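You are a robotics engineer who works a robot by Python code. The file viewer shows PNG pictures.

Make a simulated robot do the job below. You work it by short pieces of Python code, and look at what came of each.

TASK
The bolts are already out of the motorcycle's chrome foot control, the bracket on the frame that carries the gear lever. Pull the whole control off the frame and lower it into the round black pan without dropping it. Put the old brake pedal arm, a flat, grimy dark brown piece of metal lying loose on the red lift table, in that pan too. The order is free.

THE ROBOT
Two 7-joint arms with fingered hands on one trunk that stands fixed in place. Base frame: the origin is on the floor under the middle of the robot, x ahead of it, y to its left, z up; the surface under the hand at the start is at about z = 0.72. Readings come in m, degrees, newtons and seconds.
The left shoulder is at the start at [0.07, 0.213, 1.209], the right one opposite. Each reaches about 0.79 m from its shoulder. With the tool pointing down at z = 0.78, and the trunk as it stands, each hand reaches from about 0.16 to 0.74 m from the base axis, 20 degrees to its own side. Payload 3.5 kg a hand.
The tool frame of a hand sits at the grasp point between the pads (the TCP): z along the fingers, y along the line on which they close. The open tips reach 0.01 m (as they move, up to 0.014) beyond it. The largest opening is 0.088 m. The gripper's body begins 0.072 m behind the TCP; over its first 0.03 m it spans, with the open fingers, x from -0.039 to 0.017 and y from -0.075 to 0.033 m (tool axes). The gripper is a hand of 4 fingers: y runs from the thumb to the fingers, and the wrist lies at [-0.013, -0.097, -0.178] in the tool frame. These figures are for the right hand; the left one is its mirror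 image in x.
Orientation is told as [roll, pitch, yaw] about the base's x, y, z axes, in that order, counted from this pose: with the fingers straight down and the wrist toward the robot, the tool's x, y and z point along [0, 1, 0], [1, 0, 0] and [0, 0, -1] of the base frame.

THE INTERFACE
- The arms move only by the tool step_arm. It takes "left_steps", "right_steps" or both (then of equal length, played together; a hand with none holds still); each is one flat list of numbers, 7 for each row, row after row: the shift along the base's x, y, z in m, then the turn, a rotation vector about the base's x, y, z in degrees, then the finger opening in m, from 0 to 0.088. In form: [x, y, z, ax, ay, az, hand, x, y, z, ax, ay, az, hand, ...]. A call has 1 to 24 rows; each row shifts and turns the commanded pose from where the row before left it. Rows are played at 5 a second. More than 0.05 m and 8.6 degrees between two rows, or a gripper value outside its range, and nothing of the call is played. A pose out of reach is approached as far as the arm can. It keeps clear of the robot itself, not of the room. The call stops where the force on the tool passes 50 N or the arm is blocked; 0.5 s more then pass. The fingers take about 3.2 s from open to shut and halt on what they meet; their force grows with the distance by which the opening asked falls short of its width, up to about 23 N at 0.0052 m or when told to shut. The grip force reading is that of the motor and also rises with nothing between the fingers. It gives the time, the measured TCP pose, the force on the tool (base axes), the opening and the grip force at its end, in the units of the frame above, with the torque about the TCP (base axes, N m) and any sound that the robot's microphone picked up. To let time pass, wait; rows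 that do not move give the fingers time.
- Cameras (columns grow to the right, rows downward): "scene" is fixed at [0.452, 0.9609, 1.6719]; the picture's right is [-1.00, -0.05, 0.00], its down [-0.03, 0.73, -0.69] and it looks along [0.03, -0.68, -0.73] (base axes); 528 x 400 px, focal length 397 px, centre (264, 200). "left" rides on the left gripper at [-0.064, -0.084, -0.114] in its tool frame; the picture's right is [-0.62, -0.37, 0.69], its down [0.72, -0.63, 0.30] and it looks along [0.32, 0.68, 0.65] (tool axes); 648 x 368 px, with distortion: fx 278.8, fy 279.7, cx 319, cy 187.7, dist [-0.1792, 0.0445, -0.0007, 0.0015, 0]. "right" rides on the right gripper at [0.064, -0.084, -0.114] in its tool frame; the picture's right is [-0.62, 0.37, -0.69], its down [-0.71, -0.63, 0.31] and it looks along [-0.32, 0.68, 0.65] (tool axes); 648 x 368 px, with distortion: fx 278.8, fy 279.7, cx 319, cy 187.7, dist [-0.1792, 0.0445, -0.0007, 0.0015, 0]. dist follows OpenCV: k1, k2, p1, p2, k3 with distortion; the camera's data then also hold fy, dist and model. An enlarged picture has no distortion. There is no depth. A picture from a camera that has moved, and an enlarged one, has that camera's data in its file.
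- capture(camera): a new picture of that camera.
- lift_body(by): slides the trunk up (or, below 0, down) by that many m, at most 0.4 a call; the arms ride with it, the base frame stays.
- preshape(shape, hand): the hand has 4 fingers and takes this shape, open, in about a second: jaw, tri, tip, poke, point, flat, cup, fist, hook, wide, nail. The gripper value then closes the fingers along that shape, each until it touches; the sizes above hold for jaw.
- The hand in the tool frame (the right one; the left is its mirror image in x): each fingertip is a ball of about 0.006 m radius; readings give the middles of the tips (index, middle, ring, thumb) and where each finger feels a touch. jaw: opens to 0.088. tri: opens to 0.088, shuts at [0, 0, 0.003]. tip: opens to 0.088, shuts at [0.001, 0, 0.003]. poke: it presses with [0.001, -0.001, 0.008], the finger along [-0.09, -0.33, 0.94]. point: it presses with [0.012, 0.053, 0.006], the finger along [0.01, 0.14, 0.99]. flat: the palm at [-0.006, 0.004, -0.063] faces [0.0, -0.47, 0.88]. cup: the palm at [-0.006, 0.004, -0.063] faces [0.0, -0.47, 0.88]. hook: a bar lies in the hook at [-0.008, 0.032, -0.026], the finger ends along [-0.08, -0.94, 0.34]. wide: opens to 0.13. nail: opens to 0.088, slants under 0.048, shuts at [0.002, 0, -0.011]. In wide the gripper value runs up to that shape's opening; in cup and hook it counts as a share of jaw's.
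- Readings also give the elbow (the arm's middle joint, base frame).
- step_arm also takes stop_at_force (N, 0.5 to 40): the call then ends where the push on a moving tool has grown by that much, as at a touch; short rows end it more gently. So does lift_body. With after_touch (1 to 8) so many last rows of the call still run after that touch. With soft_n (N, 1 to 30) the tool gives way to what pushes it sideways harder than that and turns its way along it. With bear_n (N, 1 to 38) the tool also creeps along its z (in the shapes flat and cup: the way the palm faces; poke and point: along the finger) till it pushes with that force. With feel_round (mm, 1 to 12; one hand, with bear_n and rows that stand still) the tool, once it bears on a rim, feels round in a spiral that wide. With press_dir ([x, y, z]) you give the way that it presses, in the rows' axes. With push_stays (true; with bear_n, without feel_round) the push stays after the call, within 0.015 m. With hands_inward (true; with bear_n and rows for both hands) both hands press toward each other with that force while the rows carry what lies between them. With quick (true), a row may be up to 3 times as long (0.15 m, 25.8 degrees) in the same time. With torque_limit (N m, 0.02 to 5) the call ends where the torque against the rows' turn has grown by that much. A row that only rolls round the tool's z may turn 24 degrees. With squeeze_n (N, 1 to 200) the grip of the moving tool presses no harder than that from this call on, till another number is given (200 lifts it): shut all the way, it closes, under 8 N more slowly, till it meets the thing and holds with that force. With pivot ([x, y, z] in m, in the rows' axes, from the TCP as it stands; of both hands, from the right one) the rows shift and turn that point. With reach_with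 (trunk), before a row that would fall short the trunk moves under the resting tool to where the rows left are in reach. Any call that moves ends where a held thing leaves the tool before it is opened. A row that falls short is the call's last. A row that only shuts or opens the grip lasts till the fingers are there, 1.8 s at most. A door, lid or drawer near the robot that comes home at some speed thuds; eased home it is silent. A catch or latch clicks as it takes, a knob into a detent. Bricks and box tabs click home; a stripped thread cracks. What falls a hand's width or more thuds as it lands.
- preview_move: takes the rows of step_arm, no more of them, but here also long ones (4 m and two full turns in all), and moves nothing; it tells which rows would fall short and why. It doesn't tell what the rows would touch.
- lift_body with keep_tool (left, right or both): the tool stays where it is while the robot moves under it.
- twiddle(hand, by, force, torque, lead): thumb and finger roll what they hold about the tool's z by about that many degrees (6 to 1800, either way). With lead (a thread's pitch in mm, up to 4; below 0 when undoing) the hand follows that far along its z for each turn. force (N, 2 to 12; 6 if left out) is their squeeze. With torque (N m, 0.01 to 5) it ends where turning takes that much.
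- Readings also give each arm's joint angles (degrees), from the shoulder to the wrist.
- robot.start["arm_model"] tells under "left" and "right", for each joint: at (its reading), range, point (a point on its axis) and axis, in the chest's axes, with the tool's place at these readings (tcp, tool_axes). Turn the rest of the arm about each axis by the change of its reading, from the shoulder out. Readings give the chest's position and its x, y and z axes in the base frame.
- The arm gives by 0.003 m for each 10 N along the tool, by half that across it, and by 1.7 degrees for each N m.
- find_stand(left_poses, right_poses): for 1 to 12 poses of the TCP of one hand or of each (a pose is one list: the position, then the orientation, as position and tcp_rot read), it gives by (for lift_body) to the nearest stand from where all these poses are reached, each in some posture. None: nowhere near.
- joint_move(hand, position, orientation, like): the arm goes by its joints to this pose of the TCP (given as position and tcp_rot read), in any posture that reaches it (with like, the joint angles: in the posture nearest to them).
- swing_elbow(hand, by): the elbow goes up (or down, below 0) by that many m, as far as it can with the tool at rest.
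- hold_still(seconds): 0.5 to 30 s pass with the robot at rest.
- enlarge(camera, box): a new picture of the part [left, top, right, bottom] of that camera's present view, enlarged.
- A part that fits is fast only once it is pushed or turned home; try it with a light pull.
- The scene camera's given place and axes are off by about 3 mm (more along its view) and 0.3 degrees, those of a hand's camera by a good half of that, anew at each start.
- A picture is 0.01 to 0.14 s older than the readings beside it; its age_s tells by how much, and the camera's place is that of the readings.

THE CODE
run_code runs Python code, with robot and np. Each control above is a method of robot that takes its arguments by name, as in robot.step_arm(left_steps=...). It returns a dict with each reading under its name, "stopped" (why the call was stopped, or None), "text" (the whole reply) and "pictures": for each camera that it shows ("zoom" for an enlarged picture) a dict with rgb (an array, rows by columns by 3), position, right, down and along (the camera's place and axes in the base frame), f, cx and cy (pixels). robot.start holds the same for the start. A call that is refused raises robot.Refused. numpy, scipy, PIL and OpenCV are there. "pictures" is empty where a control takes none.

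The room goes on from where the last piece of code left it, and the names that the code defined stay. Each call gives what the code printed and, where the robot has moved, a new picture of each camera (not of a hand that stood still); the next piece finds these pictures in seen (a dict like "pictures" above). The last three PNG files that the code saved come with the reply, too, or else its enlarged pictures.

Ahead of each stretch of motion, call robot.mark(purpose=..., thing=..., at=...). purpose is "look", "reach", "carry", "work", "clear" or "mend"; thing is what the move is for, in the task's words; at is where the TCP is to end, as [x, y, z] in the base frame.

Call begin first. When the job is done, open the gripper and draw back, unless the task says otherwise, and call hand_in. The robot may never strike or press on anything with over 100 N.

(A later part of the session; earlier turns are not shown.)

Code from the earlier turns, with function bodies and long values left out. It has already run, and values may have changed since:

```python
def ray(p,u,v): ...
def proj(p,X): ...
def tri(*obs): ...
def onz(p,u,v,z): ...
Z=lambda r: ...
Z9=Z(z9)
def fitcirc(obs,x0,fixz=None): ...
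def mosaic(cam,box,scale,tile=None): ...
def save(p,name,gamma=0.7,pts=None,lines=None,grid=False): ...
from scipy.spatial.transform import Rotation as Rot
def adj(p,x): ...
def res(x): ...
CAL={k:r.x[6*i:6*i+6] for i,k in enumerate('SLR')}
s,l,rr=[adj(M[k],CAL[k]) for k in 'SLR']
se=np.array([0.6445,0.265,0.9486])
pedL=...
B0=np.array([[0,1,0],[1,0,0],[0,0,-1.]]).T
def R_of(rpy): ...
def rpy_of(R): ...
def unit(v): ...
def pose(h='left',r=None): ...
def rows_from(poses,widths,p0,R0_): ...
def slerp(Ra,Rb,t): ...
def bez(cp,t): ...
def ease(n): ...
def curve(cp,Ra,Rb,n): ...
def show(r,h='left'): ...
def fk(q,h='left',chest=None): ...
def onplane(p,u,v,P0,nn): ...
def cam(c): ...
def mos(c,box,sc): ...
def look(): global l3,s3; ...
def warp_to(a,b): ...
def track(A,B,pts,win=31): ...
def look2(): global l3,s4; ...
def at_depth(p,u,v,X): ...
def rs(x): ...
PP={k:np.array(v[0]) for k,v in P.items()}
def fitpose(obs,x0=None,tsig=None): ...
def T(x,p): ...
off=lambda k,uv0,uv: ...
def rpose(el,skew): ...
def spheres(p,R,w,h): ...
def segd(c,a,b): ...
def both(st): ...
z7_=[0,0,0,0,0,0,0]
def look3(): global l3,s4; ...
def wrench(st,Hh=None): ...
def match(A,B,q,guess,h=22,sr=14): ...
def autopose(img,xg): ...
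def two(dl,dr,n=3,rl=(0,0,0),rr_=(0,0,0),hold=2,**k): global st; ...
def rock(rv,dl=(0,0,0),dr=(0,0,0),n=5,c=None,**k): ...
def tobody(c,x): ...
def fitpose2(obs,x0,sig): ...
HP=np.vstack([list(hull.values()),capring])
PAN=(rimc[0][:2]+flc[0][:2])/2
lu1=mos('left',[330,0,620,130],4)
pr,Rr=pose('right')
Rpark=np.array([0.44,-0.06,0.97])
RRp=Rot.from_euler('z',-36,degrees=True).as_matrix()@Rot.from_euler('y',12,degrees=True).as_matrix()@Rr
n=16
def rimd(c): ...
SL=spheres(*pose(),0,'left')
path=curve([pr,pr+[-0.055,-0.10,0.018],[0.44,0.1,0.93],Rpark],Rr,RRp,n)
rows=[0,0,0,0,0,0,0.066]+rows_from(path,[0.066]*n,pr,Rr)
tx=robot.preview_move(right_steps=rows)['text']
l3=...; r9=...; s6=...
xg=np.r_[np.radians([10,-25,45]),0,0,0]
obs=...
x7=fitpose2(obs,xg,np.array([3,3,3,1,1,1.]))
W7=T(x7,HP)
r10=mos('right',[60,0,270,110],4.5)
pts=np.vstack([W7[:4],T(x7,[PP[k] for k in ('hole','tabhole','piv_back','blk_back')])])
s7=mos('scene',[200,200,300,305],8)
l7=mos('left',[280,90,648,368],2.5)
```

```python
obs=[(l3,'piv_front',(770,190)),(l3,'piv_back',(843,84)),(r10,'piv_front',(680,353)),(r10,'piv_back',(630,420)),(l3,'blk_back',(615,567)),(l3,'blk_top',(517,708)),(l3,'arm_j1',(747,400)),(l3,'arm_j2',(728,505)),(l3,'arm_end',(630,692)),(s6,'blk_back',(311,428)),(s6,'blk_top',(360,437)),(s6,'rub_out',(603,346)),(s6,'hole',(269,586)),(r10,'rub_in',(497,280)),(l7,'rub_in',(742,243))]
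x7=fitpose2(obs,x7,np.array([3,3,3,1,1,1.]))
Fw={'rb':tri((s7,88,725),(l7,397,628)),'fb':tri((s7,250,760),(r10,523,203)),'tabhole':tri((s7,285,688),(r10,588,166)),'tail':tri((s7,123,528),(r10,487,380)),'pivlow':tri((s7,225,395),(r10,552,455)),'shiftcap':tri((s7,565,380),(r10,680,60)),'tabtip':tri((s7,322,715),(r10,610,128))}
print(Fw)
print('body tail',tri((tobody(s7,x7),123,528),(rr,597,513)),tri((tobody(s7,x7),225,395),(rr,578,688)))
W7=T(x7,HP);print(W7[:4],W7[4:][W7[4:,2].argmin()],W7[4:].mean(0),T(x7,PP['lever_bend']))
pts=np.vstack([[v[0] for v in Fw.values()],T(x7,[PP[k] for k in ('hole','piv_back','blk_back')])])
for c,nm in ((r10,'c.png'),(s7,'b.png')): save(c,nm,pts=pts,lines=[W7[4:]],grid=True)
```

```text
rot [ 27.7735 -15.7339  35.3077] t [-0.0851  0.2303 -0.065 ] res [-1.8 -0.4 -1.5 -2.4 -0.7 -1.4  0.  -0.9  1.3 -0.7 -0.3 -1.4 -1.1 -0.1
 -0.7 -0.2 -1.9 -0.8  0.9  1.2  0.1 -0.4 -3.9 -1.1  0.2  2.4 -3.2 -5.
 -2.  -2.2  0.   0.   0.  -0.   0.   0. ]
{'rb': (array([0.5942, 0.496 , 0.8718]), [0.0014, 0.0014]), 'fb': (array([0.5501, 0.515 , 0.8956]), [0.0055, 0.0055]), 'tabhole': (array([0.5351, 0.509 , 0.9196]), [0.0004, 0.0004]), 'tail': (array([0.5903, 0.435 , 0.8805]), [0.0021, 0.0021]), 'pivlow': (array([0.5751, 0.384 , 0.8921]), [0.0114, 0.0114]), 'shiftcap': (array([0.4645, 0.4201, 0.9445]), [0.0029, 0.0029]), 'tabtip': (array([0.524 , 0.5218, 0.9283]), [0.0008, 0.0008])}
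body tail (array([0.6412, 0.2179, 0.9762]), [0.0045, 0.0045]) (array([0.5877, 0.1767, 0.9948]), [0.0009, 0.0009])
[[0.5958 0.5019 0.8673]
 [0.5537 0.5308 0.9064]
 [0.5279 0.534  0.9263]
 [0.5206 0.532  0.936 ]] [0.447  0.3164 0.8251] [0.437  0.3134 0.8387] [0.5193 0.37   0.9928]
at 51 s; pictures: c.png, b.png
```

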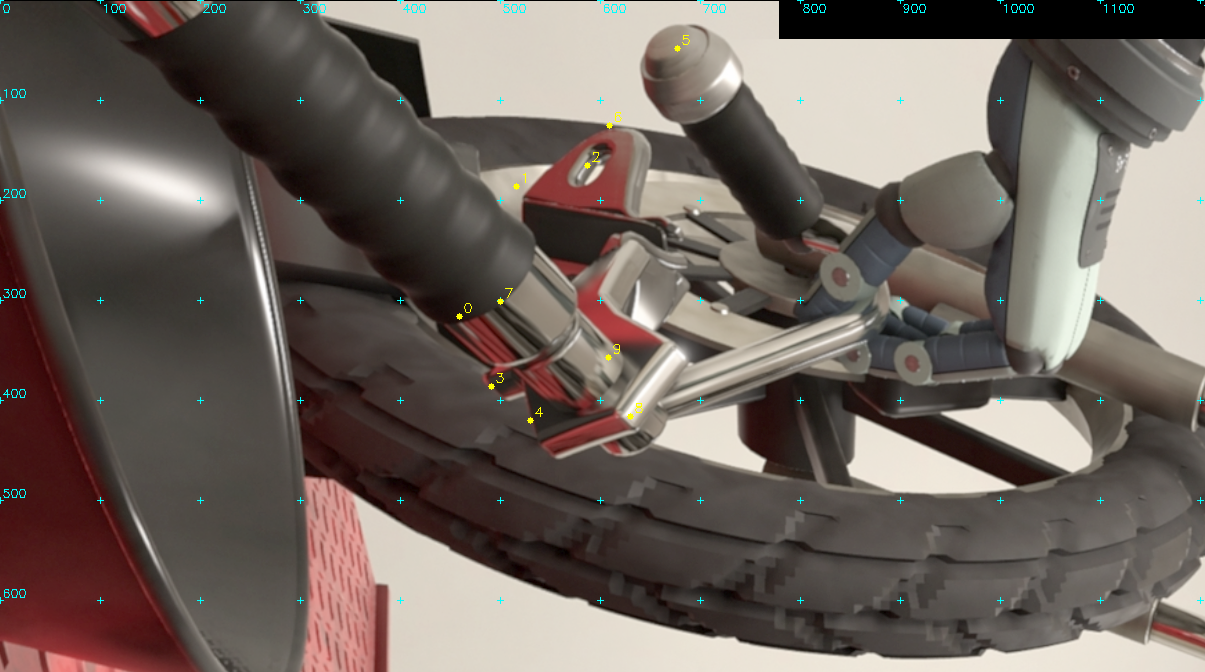

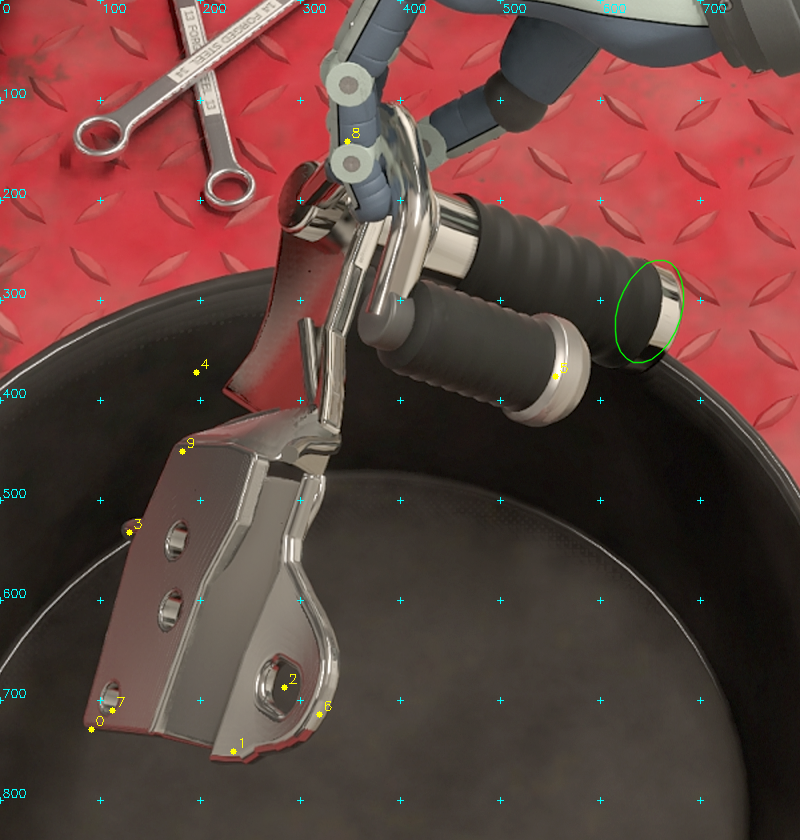

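```python
ex=np.array([1.,0,0])
print(r9['position'])
for uv in [(470,400),(478,520),(490,620),(518,850)]: print('cover',onplane(r9,*uv,np.array([0.60,0,0]),ex),onplane(r9,*uv,np.array([0.63,0,0]),ex))
for uv in [(430,460),(440,550),(415,640)]: print('case',onplane(r9,*uv,np.array([0.70,0,0]),ex))
for uv in [(440,338),(400,385),(365,460),(345,560),(343,680),(356,830)]: print('rail',onplane(r9,*uv,np.array([0.715,0,0]),ex))
print('frame plate',onplane(r9,438,325,np.array([0.68,0,0]),ex))
print('jack base',onz(s,650,490,0.72),onz(l,1255,365,0.72),onz(s,430,485,0.72),'bolt',tri((s,604,452),(l,1187,310)))
print('jack top',onplane(r9,303,737,np.array([0,0.005,0]),np.array([0,1.,0])))
print('pedal hole',tri((s,324,657),(l,643,508)))
r11=mos('right',[0,190,170,368],4);save(r11,'a.png',grid=True,lines=[pedL],gamma=0.55)
save(lu1,'b.png',grid=True,lines=[pedL],gamma=0.55)
save(adj(Z9,CAL['L']),'c.png',grid=True)
```

```text
[ 0.3158 -0.1197  0.902 ]
cover [0.6    0.1292 0.9361] [0.63   0.1555 0.9397]
cover [0.6    0.0646 0.9301] [0.63  0.084 0.933]
cover [0.6    0.02   0.9277] [0.63   0.0347 0.9304]
cover [ 0.6    -0.0597  0.9235] [ 0.63   -0.0534  0.9258]
case [0.7    0.1745 0.9219]
case [0.7    0.1148 0.9199]
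case [0.7    0.0678 0.9038]
rail [0.715  0.2872 0.9398]
rail [0.715  0.2473 0.9131]
rail [0.715  0.1917 0.8909]
rail [0.715  0.1282 0.8778]
rail [0.715  0.0635 0.8734]
rail [ 0.715  -0.0044  0.8742]
frame plate [0.68   0.263  0.9367]
jack base [ 0.6029 -0.0038  0.72  ] [ 0.606  -0.0034  0.72  ] [ 0.7111 -0.0031  0.72  ] bolt (array([0.6226, 0.0026, 0.7514]), [0.0003, 0.0003])
jack top [0.6244 0.005  0.8676]
pedal hole (array([0.7373, 0.1285, 0.739 ]), [0.0001, 0.0001])
at 51 s; pictures: a.png, b.png, c.png
```

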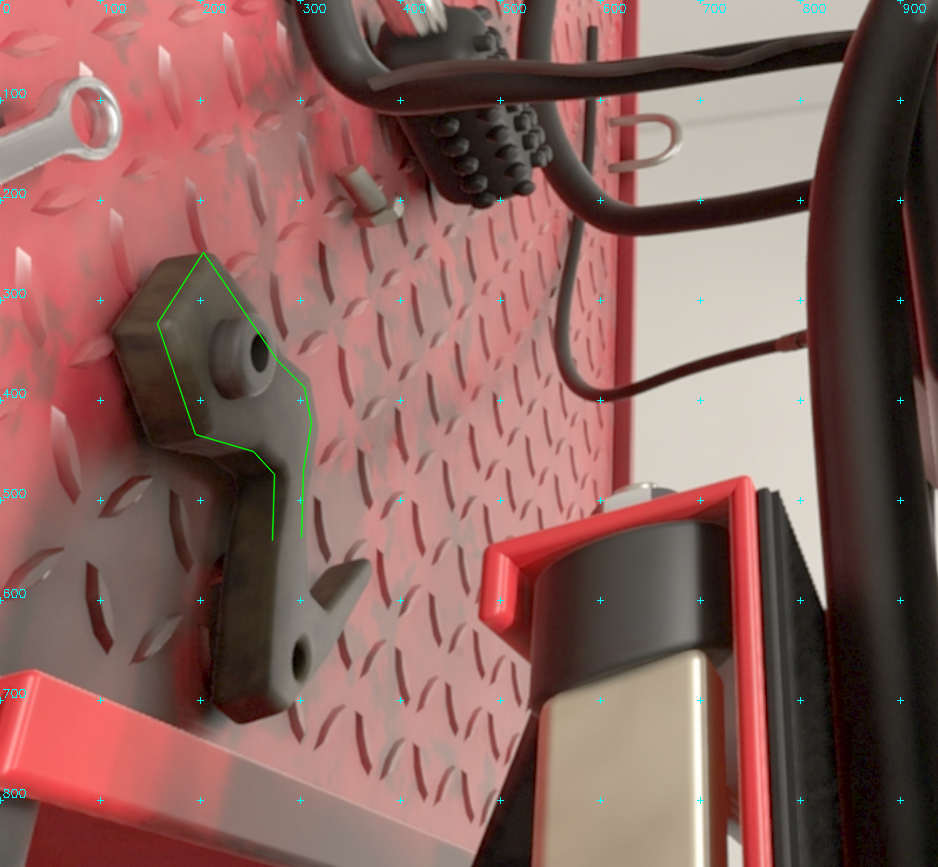

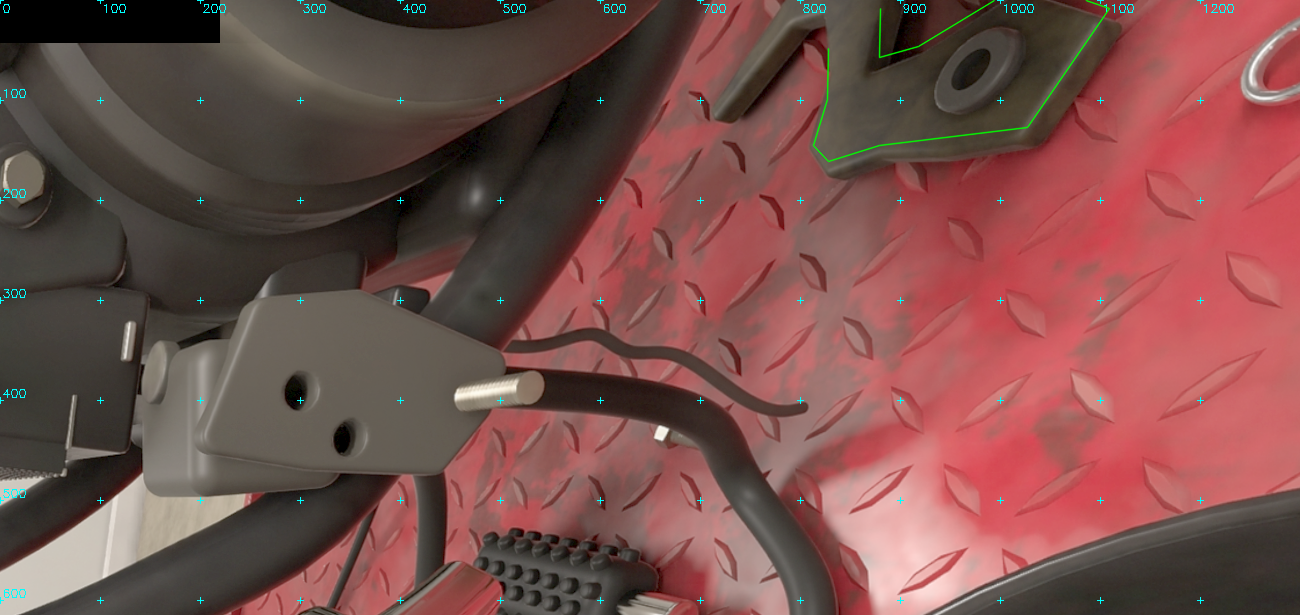

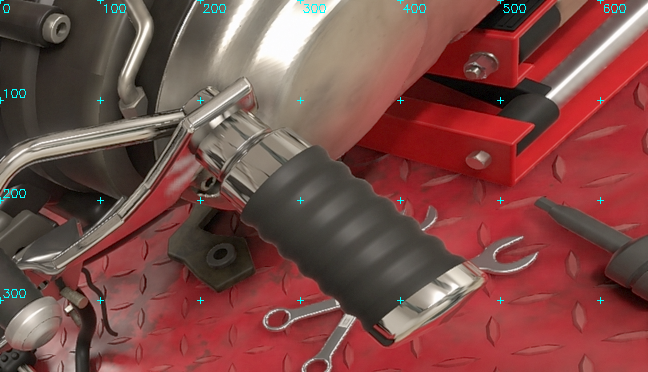

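```python
pl,Rl=pose();p7,R7=pl.copy(),Rl.copy()
capb=np.array([0.447,0.318,0.824])
d=np.array([0.024,0.021,-0.09])
robot.mark(purpose='carry',thing='chrome foot control',at=[0.61,0.38,0.835])
st=robot.step_arm(left_steps=rows_from(curve([pl,pl+[0.024,0.021,-0.02],pl+d],Rl,Rl,12),[0]*12,pl,Rl));print(st['stopped'],st['left_position'],st['left_contact_force'])
if st['stopped'] is None and st['left_contact_force'][2]<-12:
    st=robot.step_arm(left_steps=[0,0,-0.003,0,0,0,0]*5+z7_*2,stop_at_force=4)
show(st)
def look4():
    global s7,l7
    s7=mos('scene',[170,215,320,355],6);save(s7,'b.png',grid=True)
    l7=mos('left',[230,60,648,368],2.2);save(l7,'a.png',grid=True)
look4()
```

```text
None [0.5433, 0.4031, 0.8941] [0.4, -0.8, -13.4]
stopped stopped in row 4 (left hand): the force on the tool changed by as much as was asked; the commanded pose now lies on the row's line, as far along as the tool got t 55.1
left_position [0.5439, 0.4014, 0.8884]
left_tcp_rot [35.4, -23.3, -23.5]
left_contact_force [0.4, 0.5, -13.4]
left_wrist_torque [0.0, -0.12, 0.04]
left_width 0.0
left_grasp_force 23.2
left_shape jaw
left_fingertips [[-0.0052, 0.0055, 0.0038], [0.008, -0.0063, -0.0022], [0.0215, -0.0053, -0.0007], [-0.005, 0.0002, 0.0009]]
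left_touch [[-0.0071, 0.0101, -0.0105], [0.009, -0.0005, -0.0093], [0.0214, -0.0085, -0.0049], [-0.0039, -0.0003, -0.0063]]
left_joint angles [138.5, 33.7, -21.7, 117.2, -37.7, 43.3, -83.9]
left_elbow [0.2502, 0.3879, 1.2512]
left joints allow a turn about the tool's z of [170.0, -40.0]
chest position [0.0055, 0.0012, 1.0888]
at 55 s; pictures: scene, left, b.png, a.png
```

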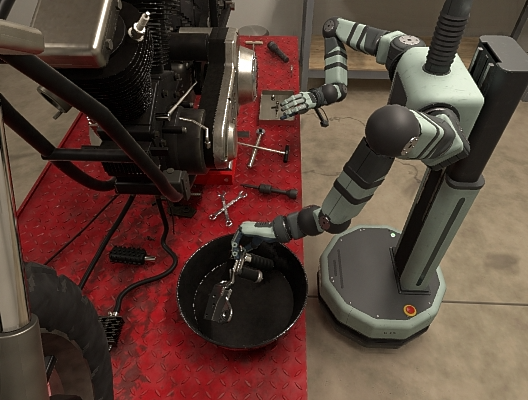

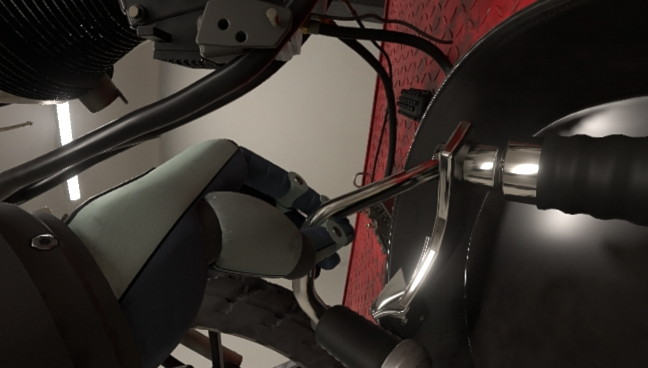

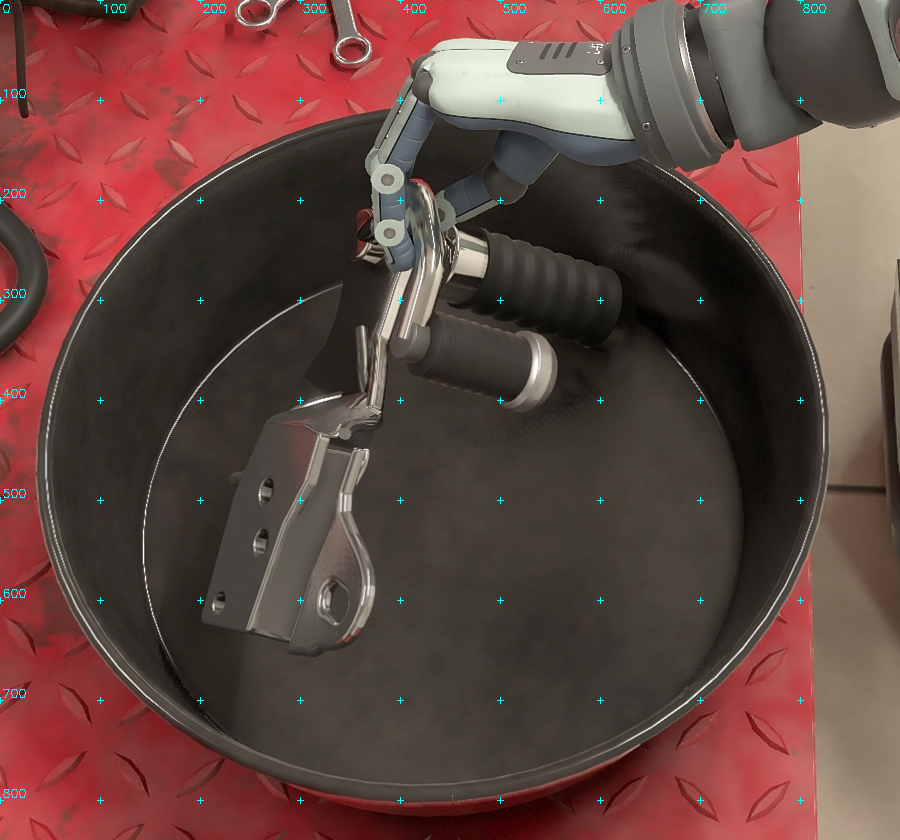

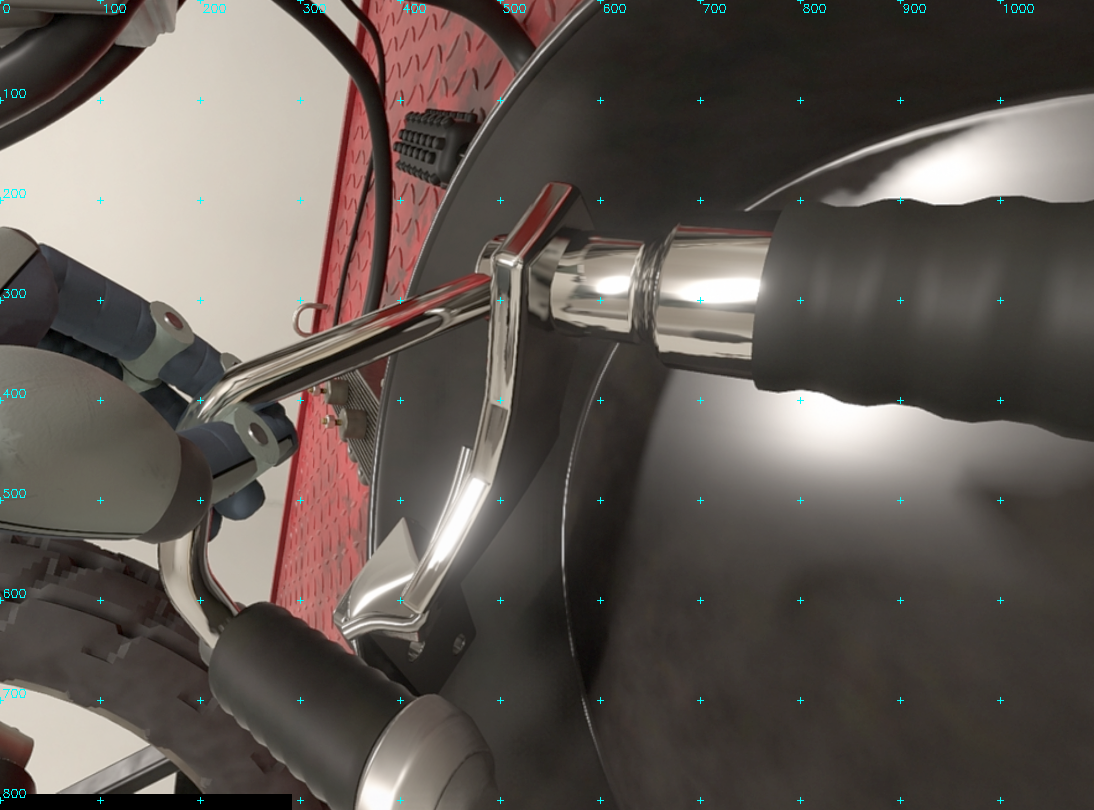

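```python
pl,Rl=pose();cpt=capb+pl-p7;cpt[2]=0.723
e_al=np.array([0.637,0.771,0]);e_lat=np.array([-0.771,0.637,0])
pT,RT=pl.copy(),Rl.copy()
def lay(pit,rol,dz):
    Rw=(Rot.from_rotvec(np.radians(rol)*e_al)*Rot.from_rotvec(np.radians(pit)*e_lat)).as_matrix()
    return cpt+Rw@(pT-cpt)+[0,0,dz],Rw@RT
seq=[(1,0,-.0015),(3.5,0,-.003),(6.5,0,-.003),(9.5,0.5,-.003),(12,1.5,-.004),(13.2,3.5,-.005),(13.5,6,-.006),(13.5,9,-.006),(13.5,12,-.006),(13.5,15,-.006),(13.5,18,-.006),(13.5,21,-.005),(13.5,23,-.005),(13.5,24.5,-.005)]
path=[lay(*a) for a in seq];rows=rows_from(path,[0]*len(seq),pl,Rl)+z7_*2
tx=robot.preview_move(left_steps=rows)['text'];print(tx,path[-1][0],rpy_of(path[-1][1]),'wrist',path[-1][0]+path[-1][1]@[0.013,-0.097,-0.178],'knuckle',path[-1][0]+path[-1][1]@[-0.02,0.035,-0.06])
if tx.startswith('every row'):
    st=robot.step_arm(left_steps=rows);show(st);look4()
```

```text
every row is in reach
left fingertips at the last pose, as now bent (base frame): [[0.615, 0.391, 0.831], [0.607, 0.402, 0.844], [0.613, 0.413, 0.85], [0.609, 0.391, 0.834]] [0.61   0.3934 0.8375] [ 30.2588   4.0169 -19.6685] wrist [0.503  0.3483 1.0042] knuckle [0.6296 0.336  0.8767]
stopped None t 58.7
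left_position [0.611, 0.3932, 0.8392]
left_tcp_rot [30.3, 4.1, -20.0]
left_contact_force [1.9, -1.1, -2.7]
left_mean force [1.29, -1.7, -3.79]
left_wrist_torque [0.0, -0.01, 0.03]
left_width 0.0
left_grasp_force 23.4
left_shape jaw
left_fingertips [[-0.0039, 0.0084, 0.0049], [0.008, -0.0063, -0.0022], [0.0212, -0.0051, -0.0017], [-0.0052, 0.0012, -0.0001]]
left_touch [[-0.0065, 0.0105, -0.0122], [0.007, 0.0052, -0.0125], [0.0222, -0.0056, -0.0072], [-0.002, -0.0024, -0.0162]]
left_joint angles [126.2, 14.2, -10.4, 90.4, -1.0, 8.9, -48.5]
left_elbow [0.3181, 0.2918, 1.2318]
left joints allow a turn about the tool's z of [90.0, -110.0]
chest position [0.0038, 0.0003, 1.0884]
at 59 s; pictures: scene, left, b.png, a.png
```

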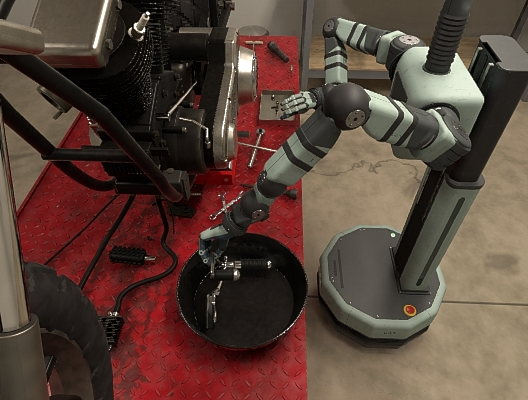

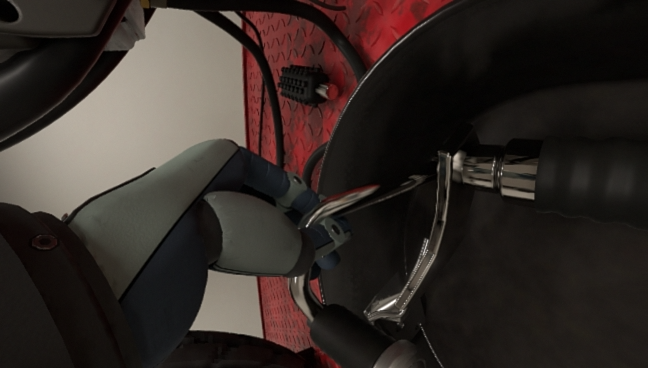

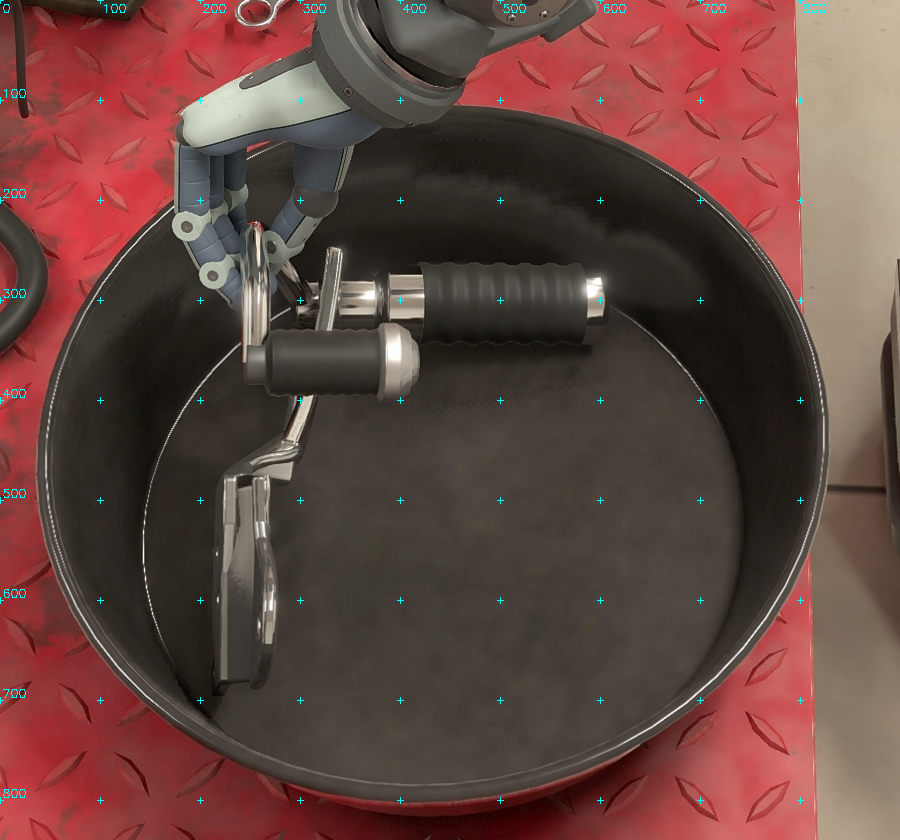

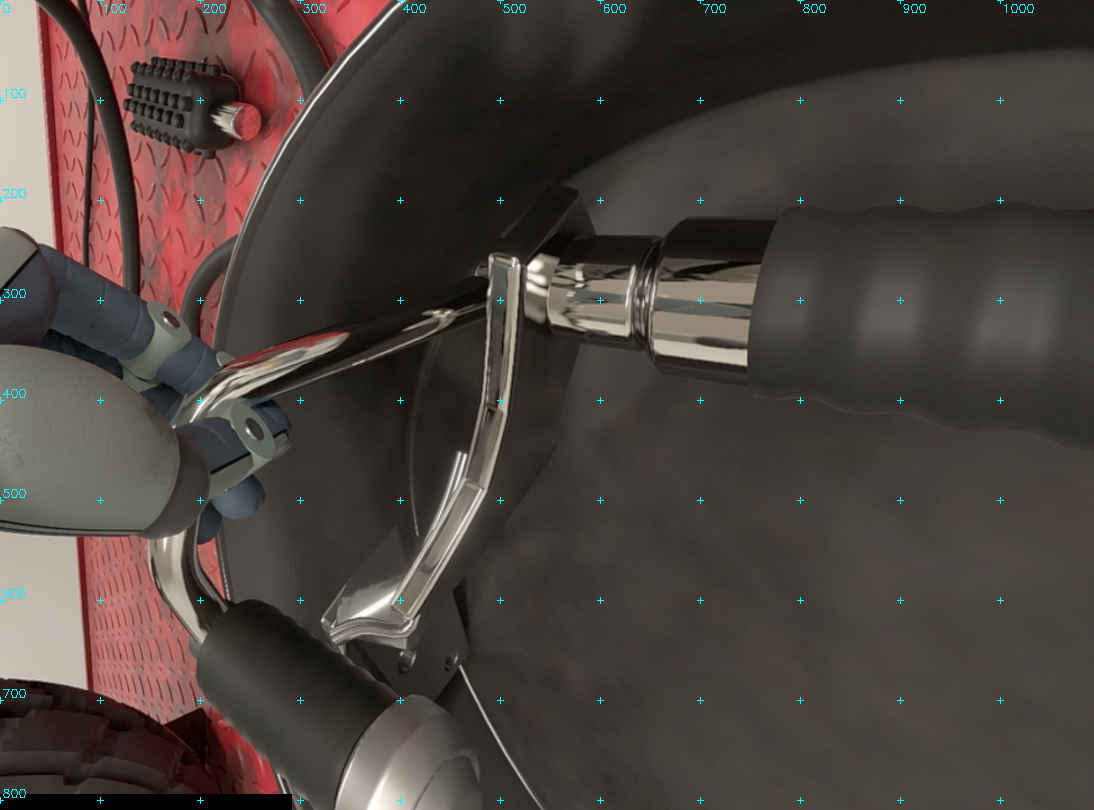

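```python
pa_,Ra_=path[-1]
path=[lay(13.5,a,-0.005) for a in (26.5,28.5,30.5,32)]
st=robot.step_arm(left_steps=rows_from(path,[0]*4,pa_,Ra_)+z7_*3,stop_at_force=7);show(st);look4()
```

```text
stopped None t 60.3
left_position [0.6204, 0.3839, 0.8303]
left_tcp_rot [32.9, 11.3, -19.4]
left_contact_force [-1.1, -2.9, -2.1]
left_mean force [-0.93, -2.5, -2.64]
left_wrist_torque [0.05, -0.06, -0.01]
left_width 0.0
left_grasp_force 22.8
left_shape jaw
left_fingertips [[-0.0045, 0.0074, 0.0037], [0.0081, -0.0084, -0.0013], [0.0212, -0.0051, -0.0017], [-0.0052, 0.0012, -0.0001]]
left_touch [[-0.0072, 0.0112, -0.0136], [0.0061, 0.0043, -0.0129], [0.0225, -0.0063, -0.0071], [-0.0022, -0.0029, -0.0158]]
left_joint angles [121.5, 8.7, -9.1, 83.1, 4.8, 0.6, -46.2]
left_elbow [0.3353, 0.26, 1.2171]
left joints allow a turn about the tool's z of [70.0, -90.0]
chest position [0.0042, -0.0007, 1.0895]
at 60 s; pictures: scene, left, b.png, a.png
```

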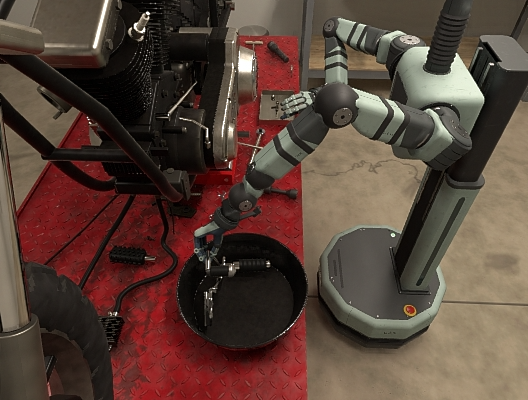

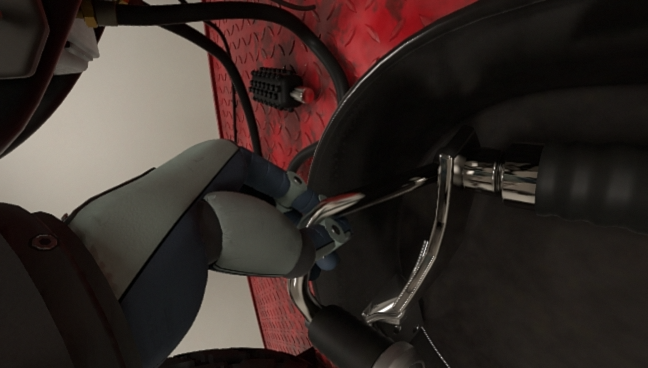

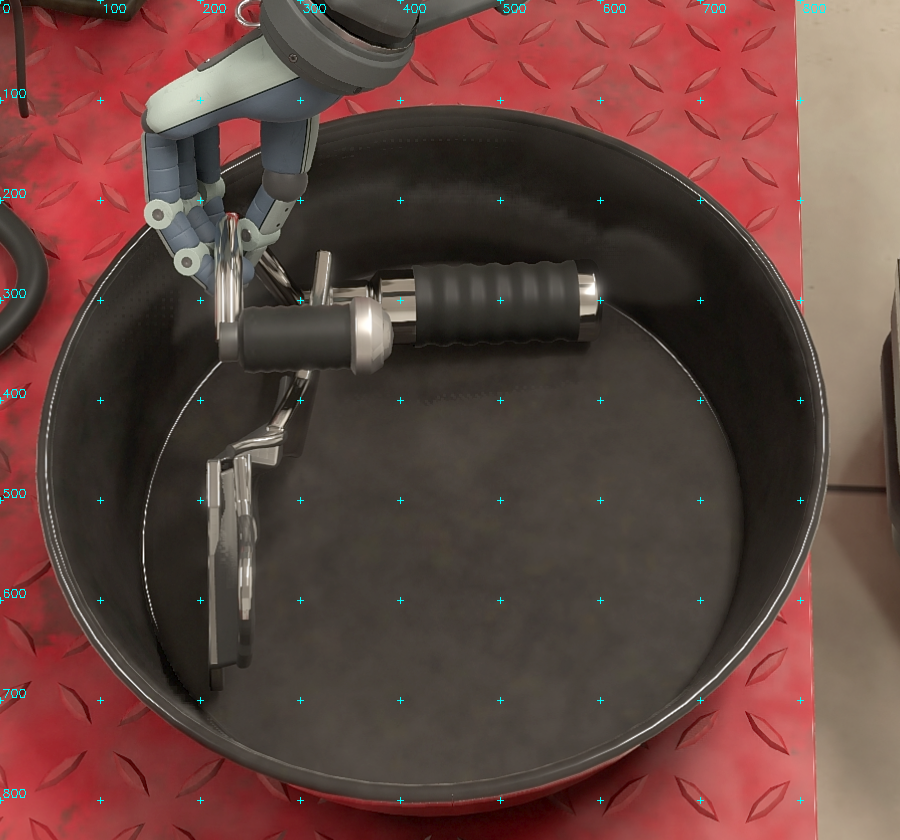

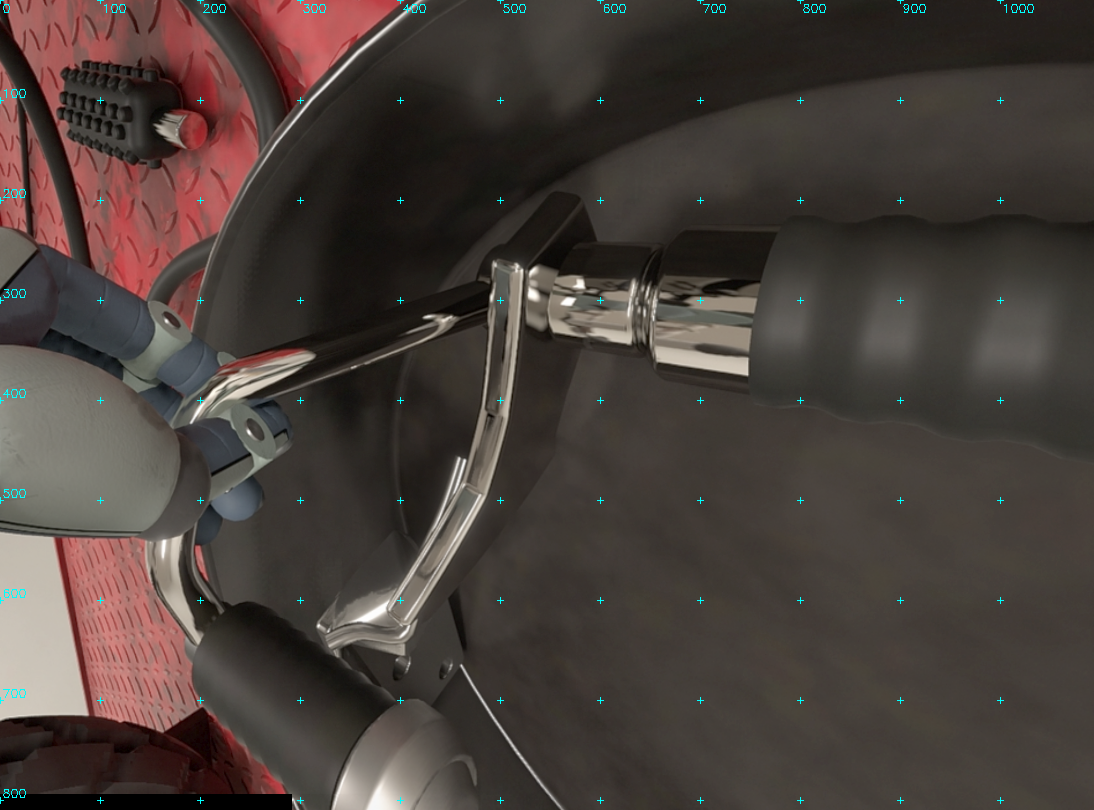

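```python
robot.mark(purpose='clear',thing='chrome foot control',at=[0.60,0.35,0.885])
st=robot.step_arm(left_steps=[0,0,0,0,0,0,0.044]);show(st);print(st['text'][-300:]);look4()
print([onz(r11,u,v,0.733) for u,v in [(275,685),(290,712),(310,690),(335,640),(368,565),(335,570),(303,660),(303,600)]])
print([onz(r11,u,v,0.72) for u,v in [(113,335),(152,443),(215,705)]])
```

```text
stopped None t 62.7
left_position [0.6223, 0.3854, 0.8287]
left_tcp_rot [32.8, 11.2, -19.5]
left_contact_force [0.0, 0.4, -0.5]
left_mean force [0.2, -0.55, -0.68]
left_wrist_torque [-0.01, -0.06, 0.0]
left_width 0.043
left_grasp_force 0.0
left_shape jaw
left_fingertips [[-0.005, 0.0278, 0.0031], [0.0085, 0.0283, 0.0029], [0.023, 0.0293, -0.0001], [-0.0005, -0.0282, 0.0026]]
left_joint angles [121.0, 9.1, -9.2, 82.5, 4.5, 0.4, -46.4]
left_elbow [0.3349, 0.2648, 1.2144]
left joints allow a turn about the tool's z of [70.0, -90.0]
chest position [0.0041, -0.0004, 1.0895]
 36.2, 138.4, -67.0, 9.5, -171.2]
right_elbow: [0.2619, -0.4399, 1.0678]
left joints allow a turn about the tool's z of: [70.0, -90.0]
trunk travel left (down, up): [-0.652, 0.188]
chest position: [0.0041, -0.0004, 1.0895]
chest axes: [[1.0, 0.0, -0.0033], [0.0, 1.0, 0.0001], [0.0033, -0.0001, 1.0]]
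[array([0.8042, 0.055 , 0.733 ]), array([0.8165, 0.05  , 0.733 ]), array([0.8276, 0.0586, 0.733 ]), array([0.8401, 0.0765, 0.733 ]), array([0.8578, 0.106 , 0.733 ]), array([0.8325, 0.0968, 0.733 ]), array([0.8197, 0.0656, 0.733 ]), array([0.8133, 0.0818, 0.733 ])]
[array([0.7169, 0.13  , 0.72  ]), array([0.7461, 0.111 , 0.72  ]), array([0.8073, 0.0555, 0.72  ])]
at 63 s; pictures: scene, left, b.png, a.png
```

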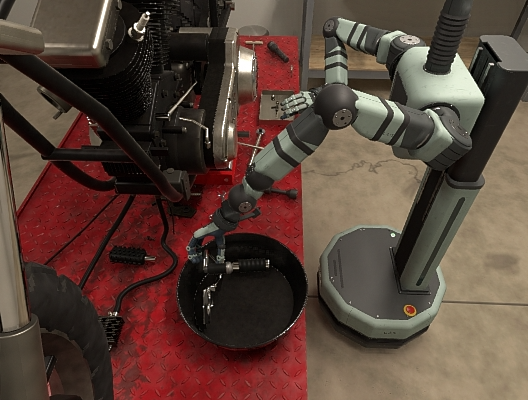

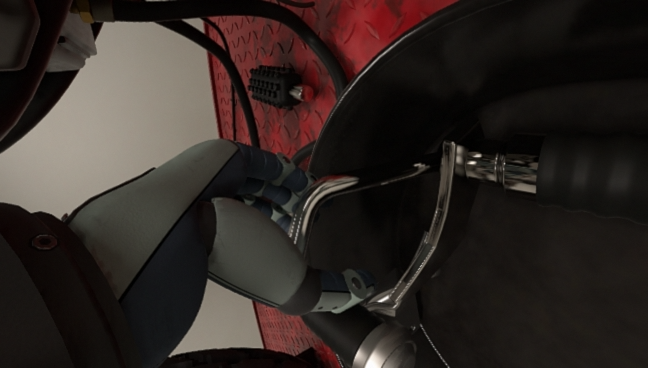

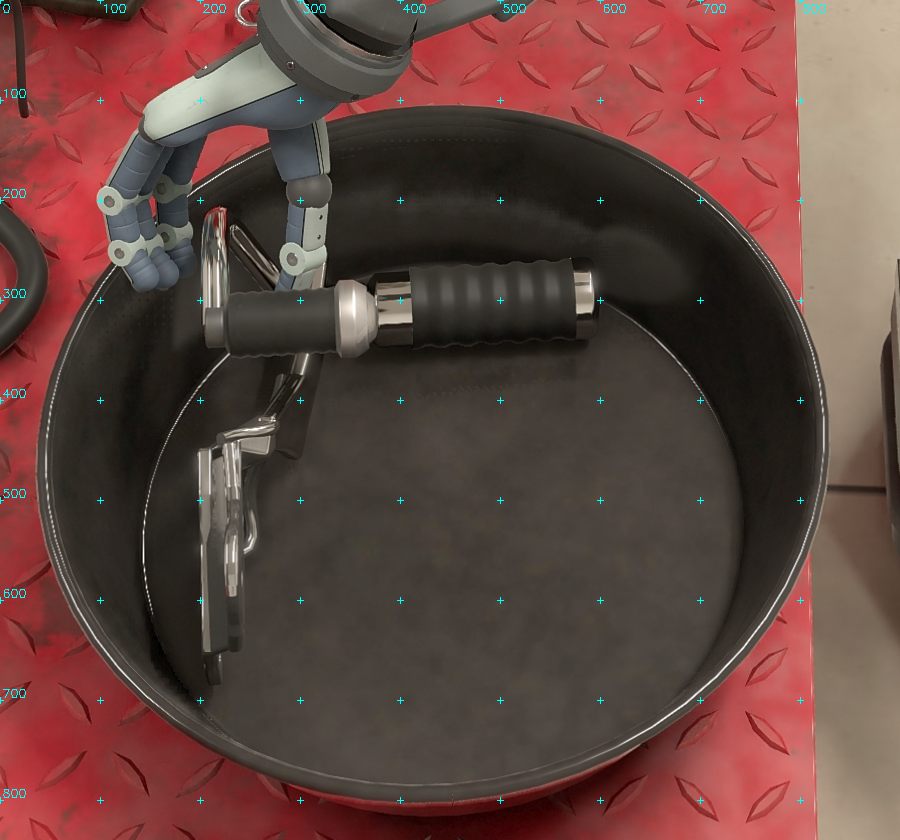

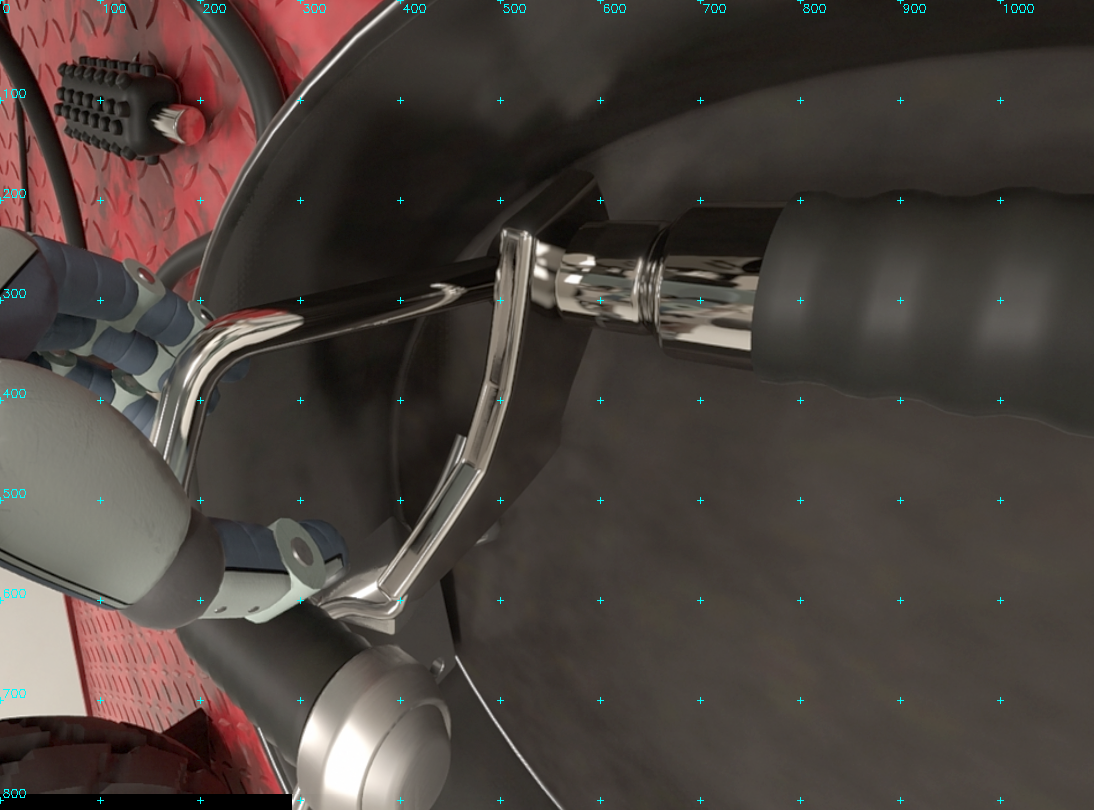

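```python
def boxd(c,lo,hi): return np.linalg.norm(np.maximum(np.maximum(np.array(lo)-c,c-np.array(hi)),0))
def cylx(c,x0,x1,y0,y1,z,r):
    a=max(x0-c[0],c[0]-x1,0);b=max(np.hypot(c[1]-np.clip(c[1],y0,y1),c[2]-z)-r,0);return np.hypot(a,b)
railp=np.array([[0.715,-0.2,0.889],[0.715,0.06,0.889],[0.715,0.128,0.893],[0.715,0.187,0.906],[0.715,0.24,0.927],[0.715,0.28,0.953],[0.725,0.34,1.03],[0.76,0.47,1.25]])
A=np.array
OBS={'rail':lambda c:min(segd(c,a,b) for a,b in zip(railp,railp[1:]))-0.017,
 'cover':lambda c:min(cylx(c,0.582,0.65,-0.3,0.12,1.005,0.078),cylx(c,0.555,0.6,0.115,0.115,1.005,0.05)),
 'case':lambda c:cylx(c,0.64,0.9,-0.1,0.12,1.005,0.09),
 'fplate':lambda c:min(boxd(c,[0.672,0.225,0.935],[0.73,0.305,1.03]),segd(c,se,se+[0.04,0,0])-0.005),
 'jack':lambda c:boxd(c,[0.6,-0.2,0.72],[1.0,0.012,0.875]),
 'pan':lambda c:min(np.hypot(np.linalg.norm(c[:2]-PAN)-r,c[2]-z) for r,z in zip(np.linspace(.137,.163,9),np.linspace(.722,.803,9)))-0.004,
 'table':lambda c:c[2]-0.721,
 'wrench':lambda c:min(boxd(c,[0.55,0.04,0.72],[0.663,0.183,0.738]),boxd(c,[0.38,-0.01,0.72],[0.58,0.08,0.76])),
 'ctrl':lambda c:min(segd(c,A([0.60,0.345,0.757]),A([0.629,0.368,0.835]))-0.008,segd(c,A([0.629,0.372,0.838]),A([0.622,0.43,0.84]))-0.008,segd(c,A([0.615,0.43,0.84]),A([0.572,0.432,0.843]))-0.017,segd(c,A([0.475,0.342,0.742]),A([0.59,0.345,0.752]))-0.02,boxd(c,[0.605,0.40,0.72],[0.632,0.525,0.83]),boxd(c,[0.58,0.32,0.72],[0.62,0.44,0.80]))}
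def clear(p,R,w,skip=()):
    S=spheres(p,R,w,'left');out={k:min((f(c)-r,i) for i,(c,r) in enumerate(S)) for k,f in OBS.items() if k not in skip}
    return ' '.join('%s %.3f(%d)'%(k,*v) for k,v in sorted(out.items(),key=lambda a:a[1])[:4])
def Rped(yaw,th,pit): return (Rot.from_euler('z',yaw,degrees=True)*Rot.from_euler('y',-pit,degrees=True)*Rot.from_euler('x',th,degrees=True)).as_matrix()@B0
for yaw,th,pit in ((-85,38,4),(-83,40,4),(-80,42,4)):
    Rq=Rped(yaw,th,pit);Gq=A([0.762,0.128,0.7315]);wr=Gq+Rq@[0.013,-0.097,-0.178]
    print(yaw,th,pit,rpy_of(Rq).round(1),'wrist',wr,'reach',np.linalg.norm(wr-[0.07,0.213,0.94]).round(3),clear(Gq,Rq,0.05,('table',)),'cam',Gq+Rq@[-0.068,-0.093,-0.122])
    print([ (Gq+Rq@t).round(4) for t in ([-0.005,0.022,0.003],[0.009,0.022,0.003],[0.023,0.022,0],[0,-0.022,0.002])])
    print(robot.find_stand(left_poses=[[float(a) for a in np.r_[Gq,rpy_of(Rq)]]])['text'])
Rq=Rped(-83,40,4)
pl,Rl=pose();print(Rl[:,2])
Wp=A([0.52,0.15,0.92])
n=18
cp=[pl,pl-0.13*Rl[:,2],[0.53,0.30,0.92],Wp]
path=[(bez(cp,t),slerp(Rl,Rq,np.clip((t-0.1)/0.9,0,1))) for t in ease(n)];ws=np.linspace(0.044,0.054,n)
for (p,R),w in zip(path,ws): print(p,clear(p,R,w))
rows=rows_from(path,ws,pl,Rl);print(robot.preview_move(left_steps=rows)['text'])
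```

```text
-85 38 4 [ 38.  -4. -85.] wrist [0.6537 0.226  0.8726] reach 0.588 rail 0.019(12) fplate 0.025(12) wrench 0.029(13) case 0.040(12) cam [0.6254 0.213  0.7792]
[array([0.7619, 0.1056, 0.7276]), array([0.7728, 0.1071, 0.7362]), array([0.7819, 0.1087, 0.7472]), array([0.7613, 0.1499, 0.7284])]
by: None
-83 40 4 [ 40.  -4. -83.] wrist [0.6453 0.2213 0.8691] reach 0.58 wrench 0.022(13) rail 0.023(11) fplate 0.031(12) case 0.040(12) cam [0.6207 0.2076 0.7746]
[array([0.7628, 0.1056, 0.7275]), array([0.7734, 0.1075, 0.7365]), array([0.782 , 0.1094, 0.7478]), array([0.7606, 0.1498, 0.7284])]
by: None
-80 42 4 [ 42.  -4. -80.] wrist [0.6357 0.214  0.8654] reach 0.571 wrench 0.014(13) rail 0.027(11) case 0.038(12) fplate 0.039(12) cam [0.6152 0.1995 0.7701]
[array([0.7642, 0.1057, 0.7275]), array([0.7743, 0.1082, 0.7368]), array([0.7825, 0.1104, 0.7484]), array([0.7595, 0.1497, 0.7285])]
by: None
[ 0.0269  0.5651 -0.8246]
[0.6219 0.38   0.8366] ctrl 0.004(0) pan 0.028(0) fplate 0.040(10) rail 0.076(10)
[0.6207 0.3726 0.847 ] ctrl 0.003(0) pan 0.032(0) fplate 0.035(10) rail 0.071(10)
[0.6185 0.3638 0.8589] ctrl 0.010(0) fplate 0.032(7) pan 0.040(0) rail 0.065(7)
[0.6148 0.3541 0.8712] ctrl 0.024(0) fplate 0.025(7) pan 0.050(0) rail 0.059(7)
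[0.6094 0.3438 0.883 ] fplate 0.025(5) ctrl 0.040(0) rail 0.058(7) pan 0.061(0)
[0.6023 0.3329 0.8936] fplate 0.020(5) rail 0.055(5) ctrl 0.057(1) pan 0.071(0)
[0.5937 0.3216 0.9025] fplate 0.023(5) rail 0.058(5) cover 0.067(10) ctrl 0.073(1)
[0.584  0.3095 0.9095] fplate 0.016(5) cover 0.059(6) rail 0.067(5) case 0.071(7)
[0.5736 0.2964 0.9145] fplate 0.022(5) cover 0.049(6) case 0.065(5) rail 0.081(5)
[0.5631 0.2821 0.9179] fplate 0.038(5) cover 0.045(7) case 0.058(5) rail 0.095(2)
[0.553  0.2664 0.9198] cover 0.035(5) fplate 0.051(2) case 0.058(5) rail 0.105(2)
[0.544  0.2493 0.9207] cover 0.020(5) case 0.064(5) fplate 0.067(2) pan 0.105(3)
[0.5363 0.231  0.9208] cover 0.017(5) case 0.071(2) fplate 0.086(2) pan 0.105(3)
[0.5302 0.2122 0.9207] cover 0.015(5) case 0.076(2) fplate 0.105(2) pan 0.108(3)
[0.5257 0.1935 0.9204] cover 0.008(5) case 0.082(2) pan 0.113(3) fplate 0.124(2)
[0.5227 0.176  0.9201] cover 0.012(5) case 0.087(2) pan 0.120(3) fplate 0.131(3)
[0.5209 0.1611 0.92  ] cover 0.016(5) case 0.090(2) pan 0.127(3) jack 0.137(1)
[0.52 0.15 0.92] cover 0.016(2) case 0.092(2) jack 0.129(1) pan 0.134(3)
every row is in reach
left fingertips at the last pose, as now bent (base frame): [[0.522, 0.121, 0.915], [0.532, 0.123, 0.924], [0.541, 0.124, 0.936], [0.518, 0.177, 0.915]]
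at 63 s; pictures: scene
```

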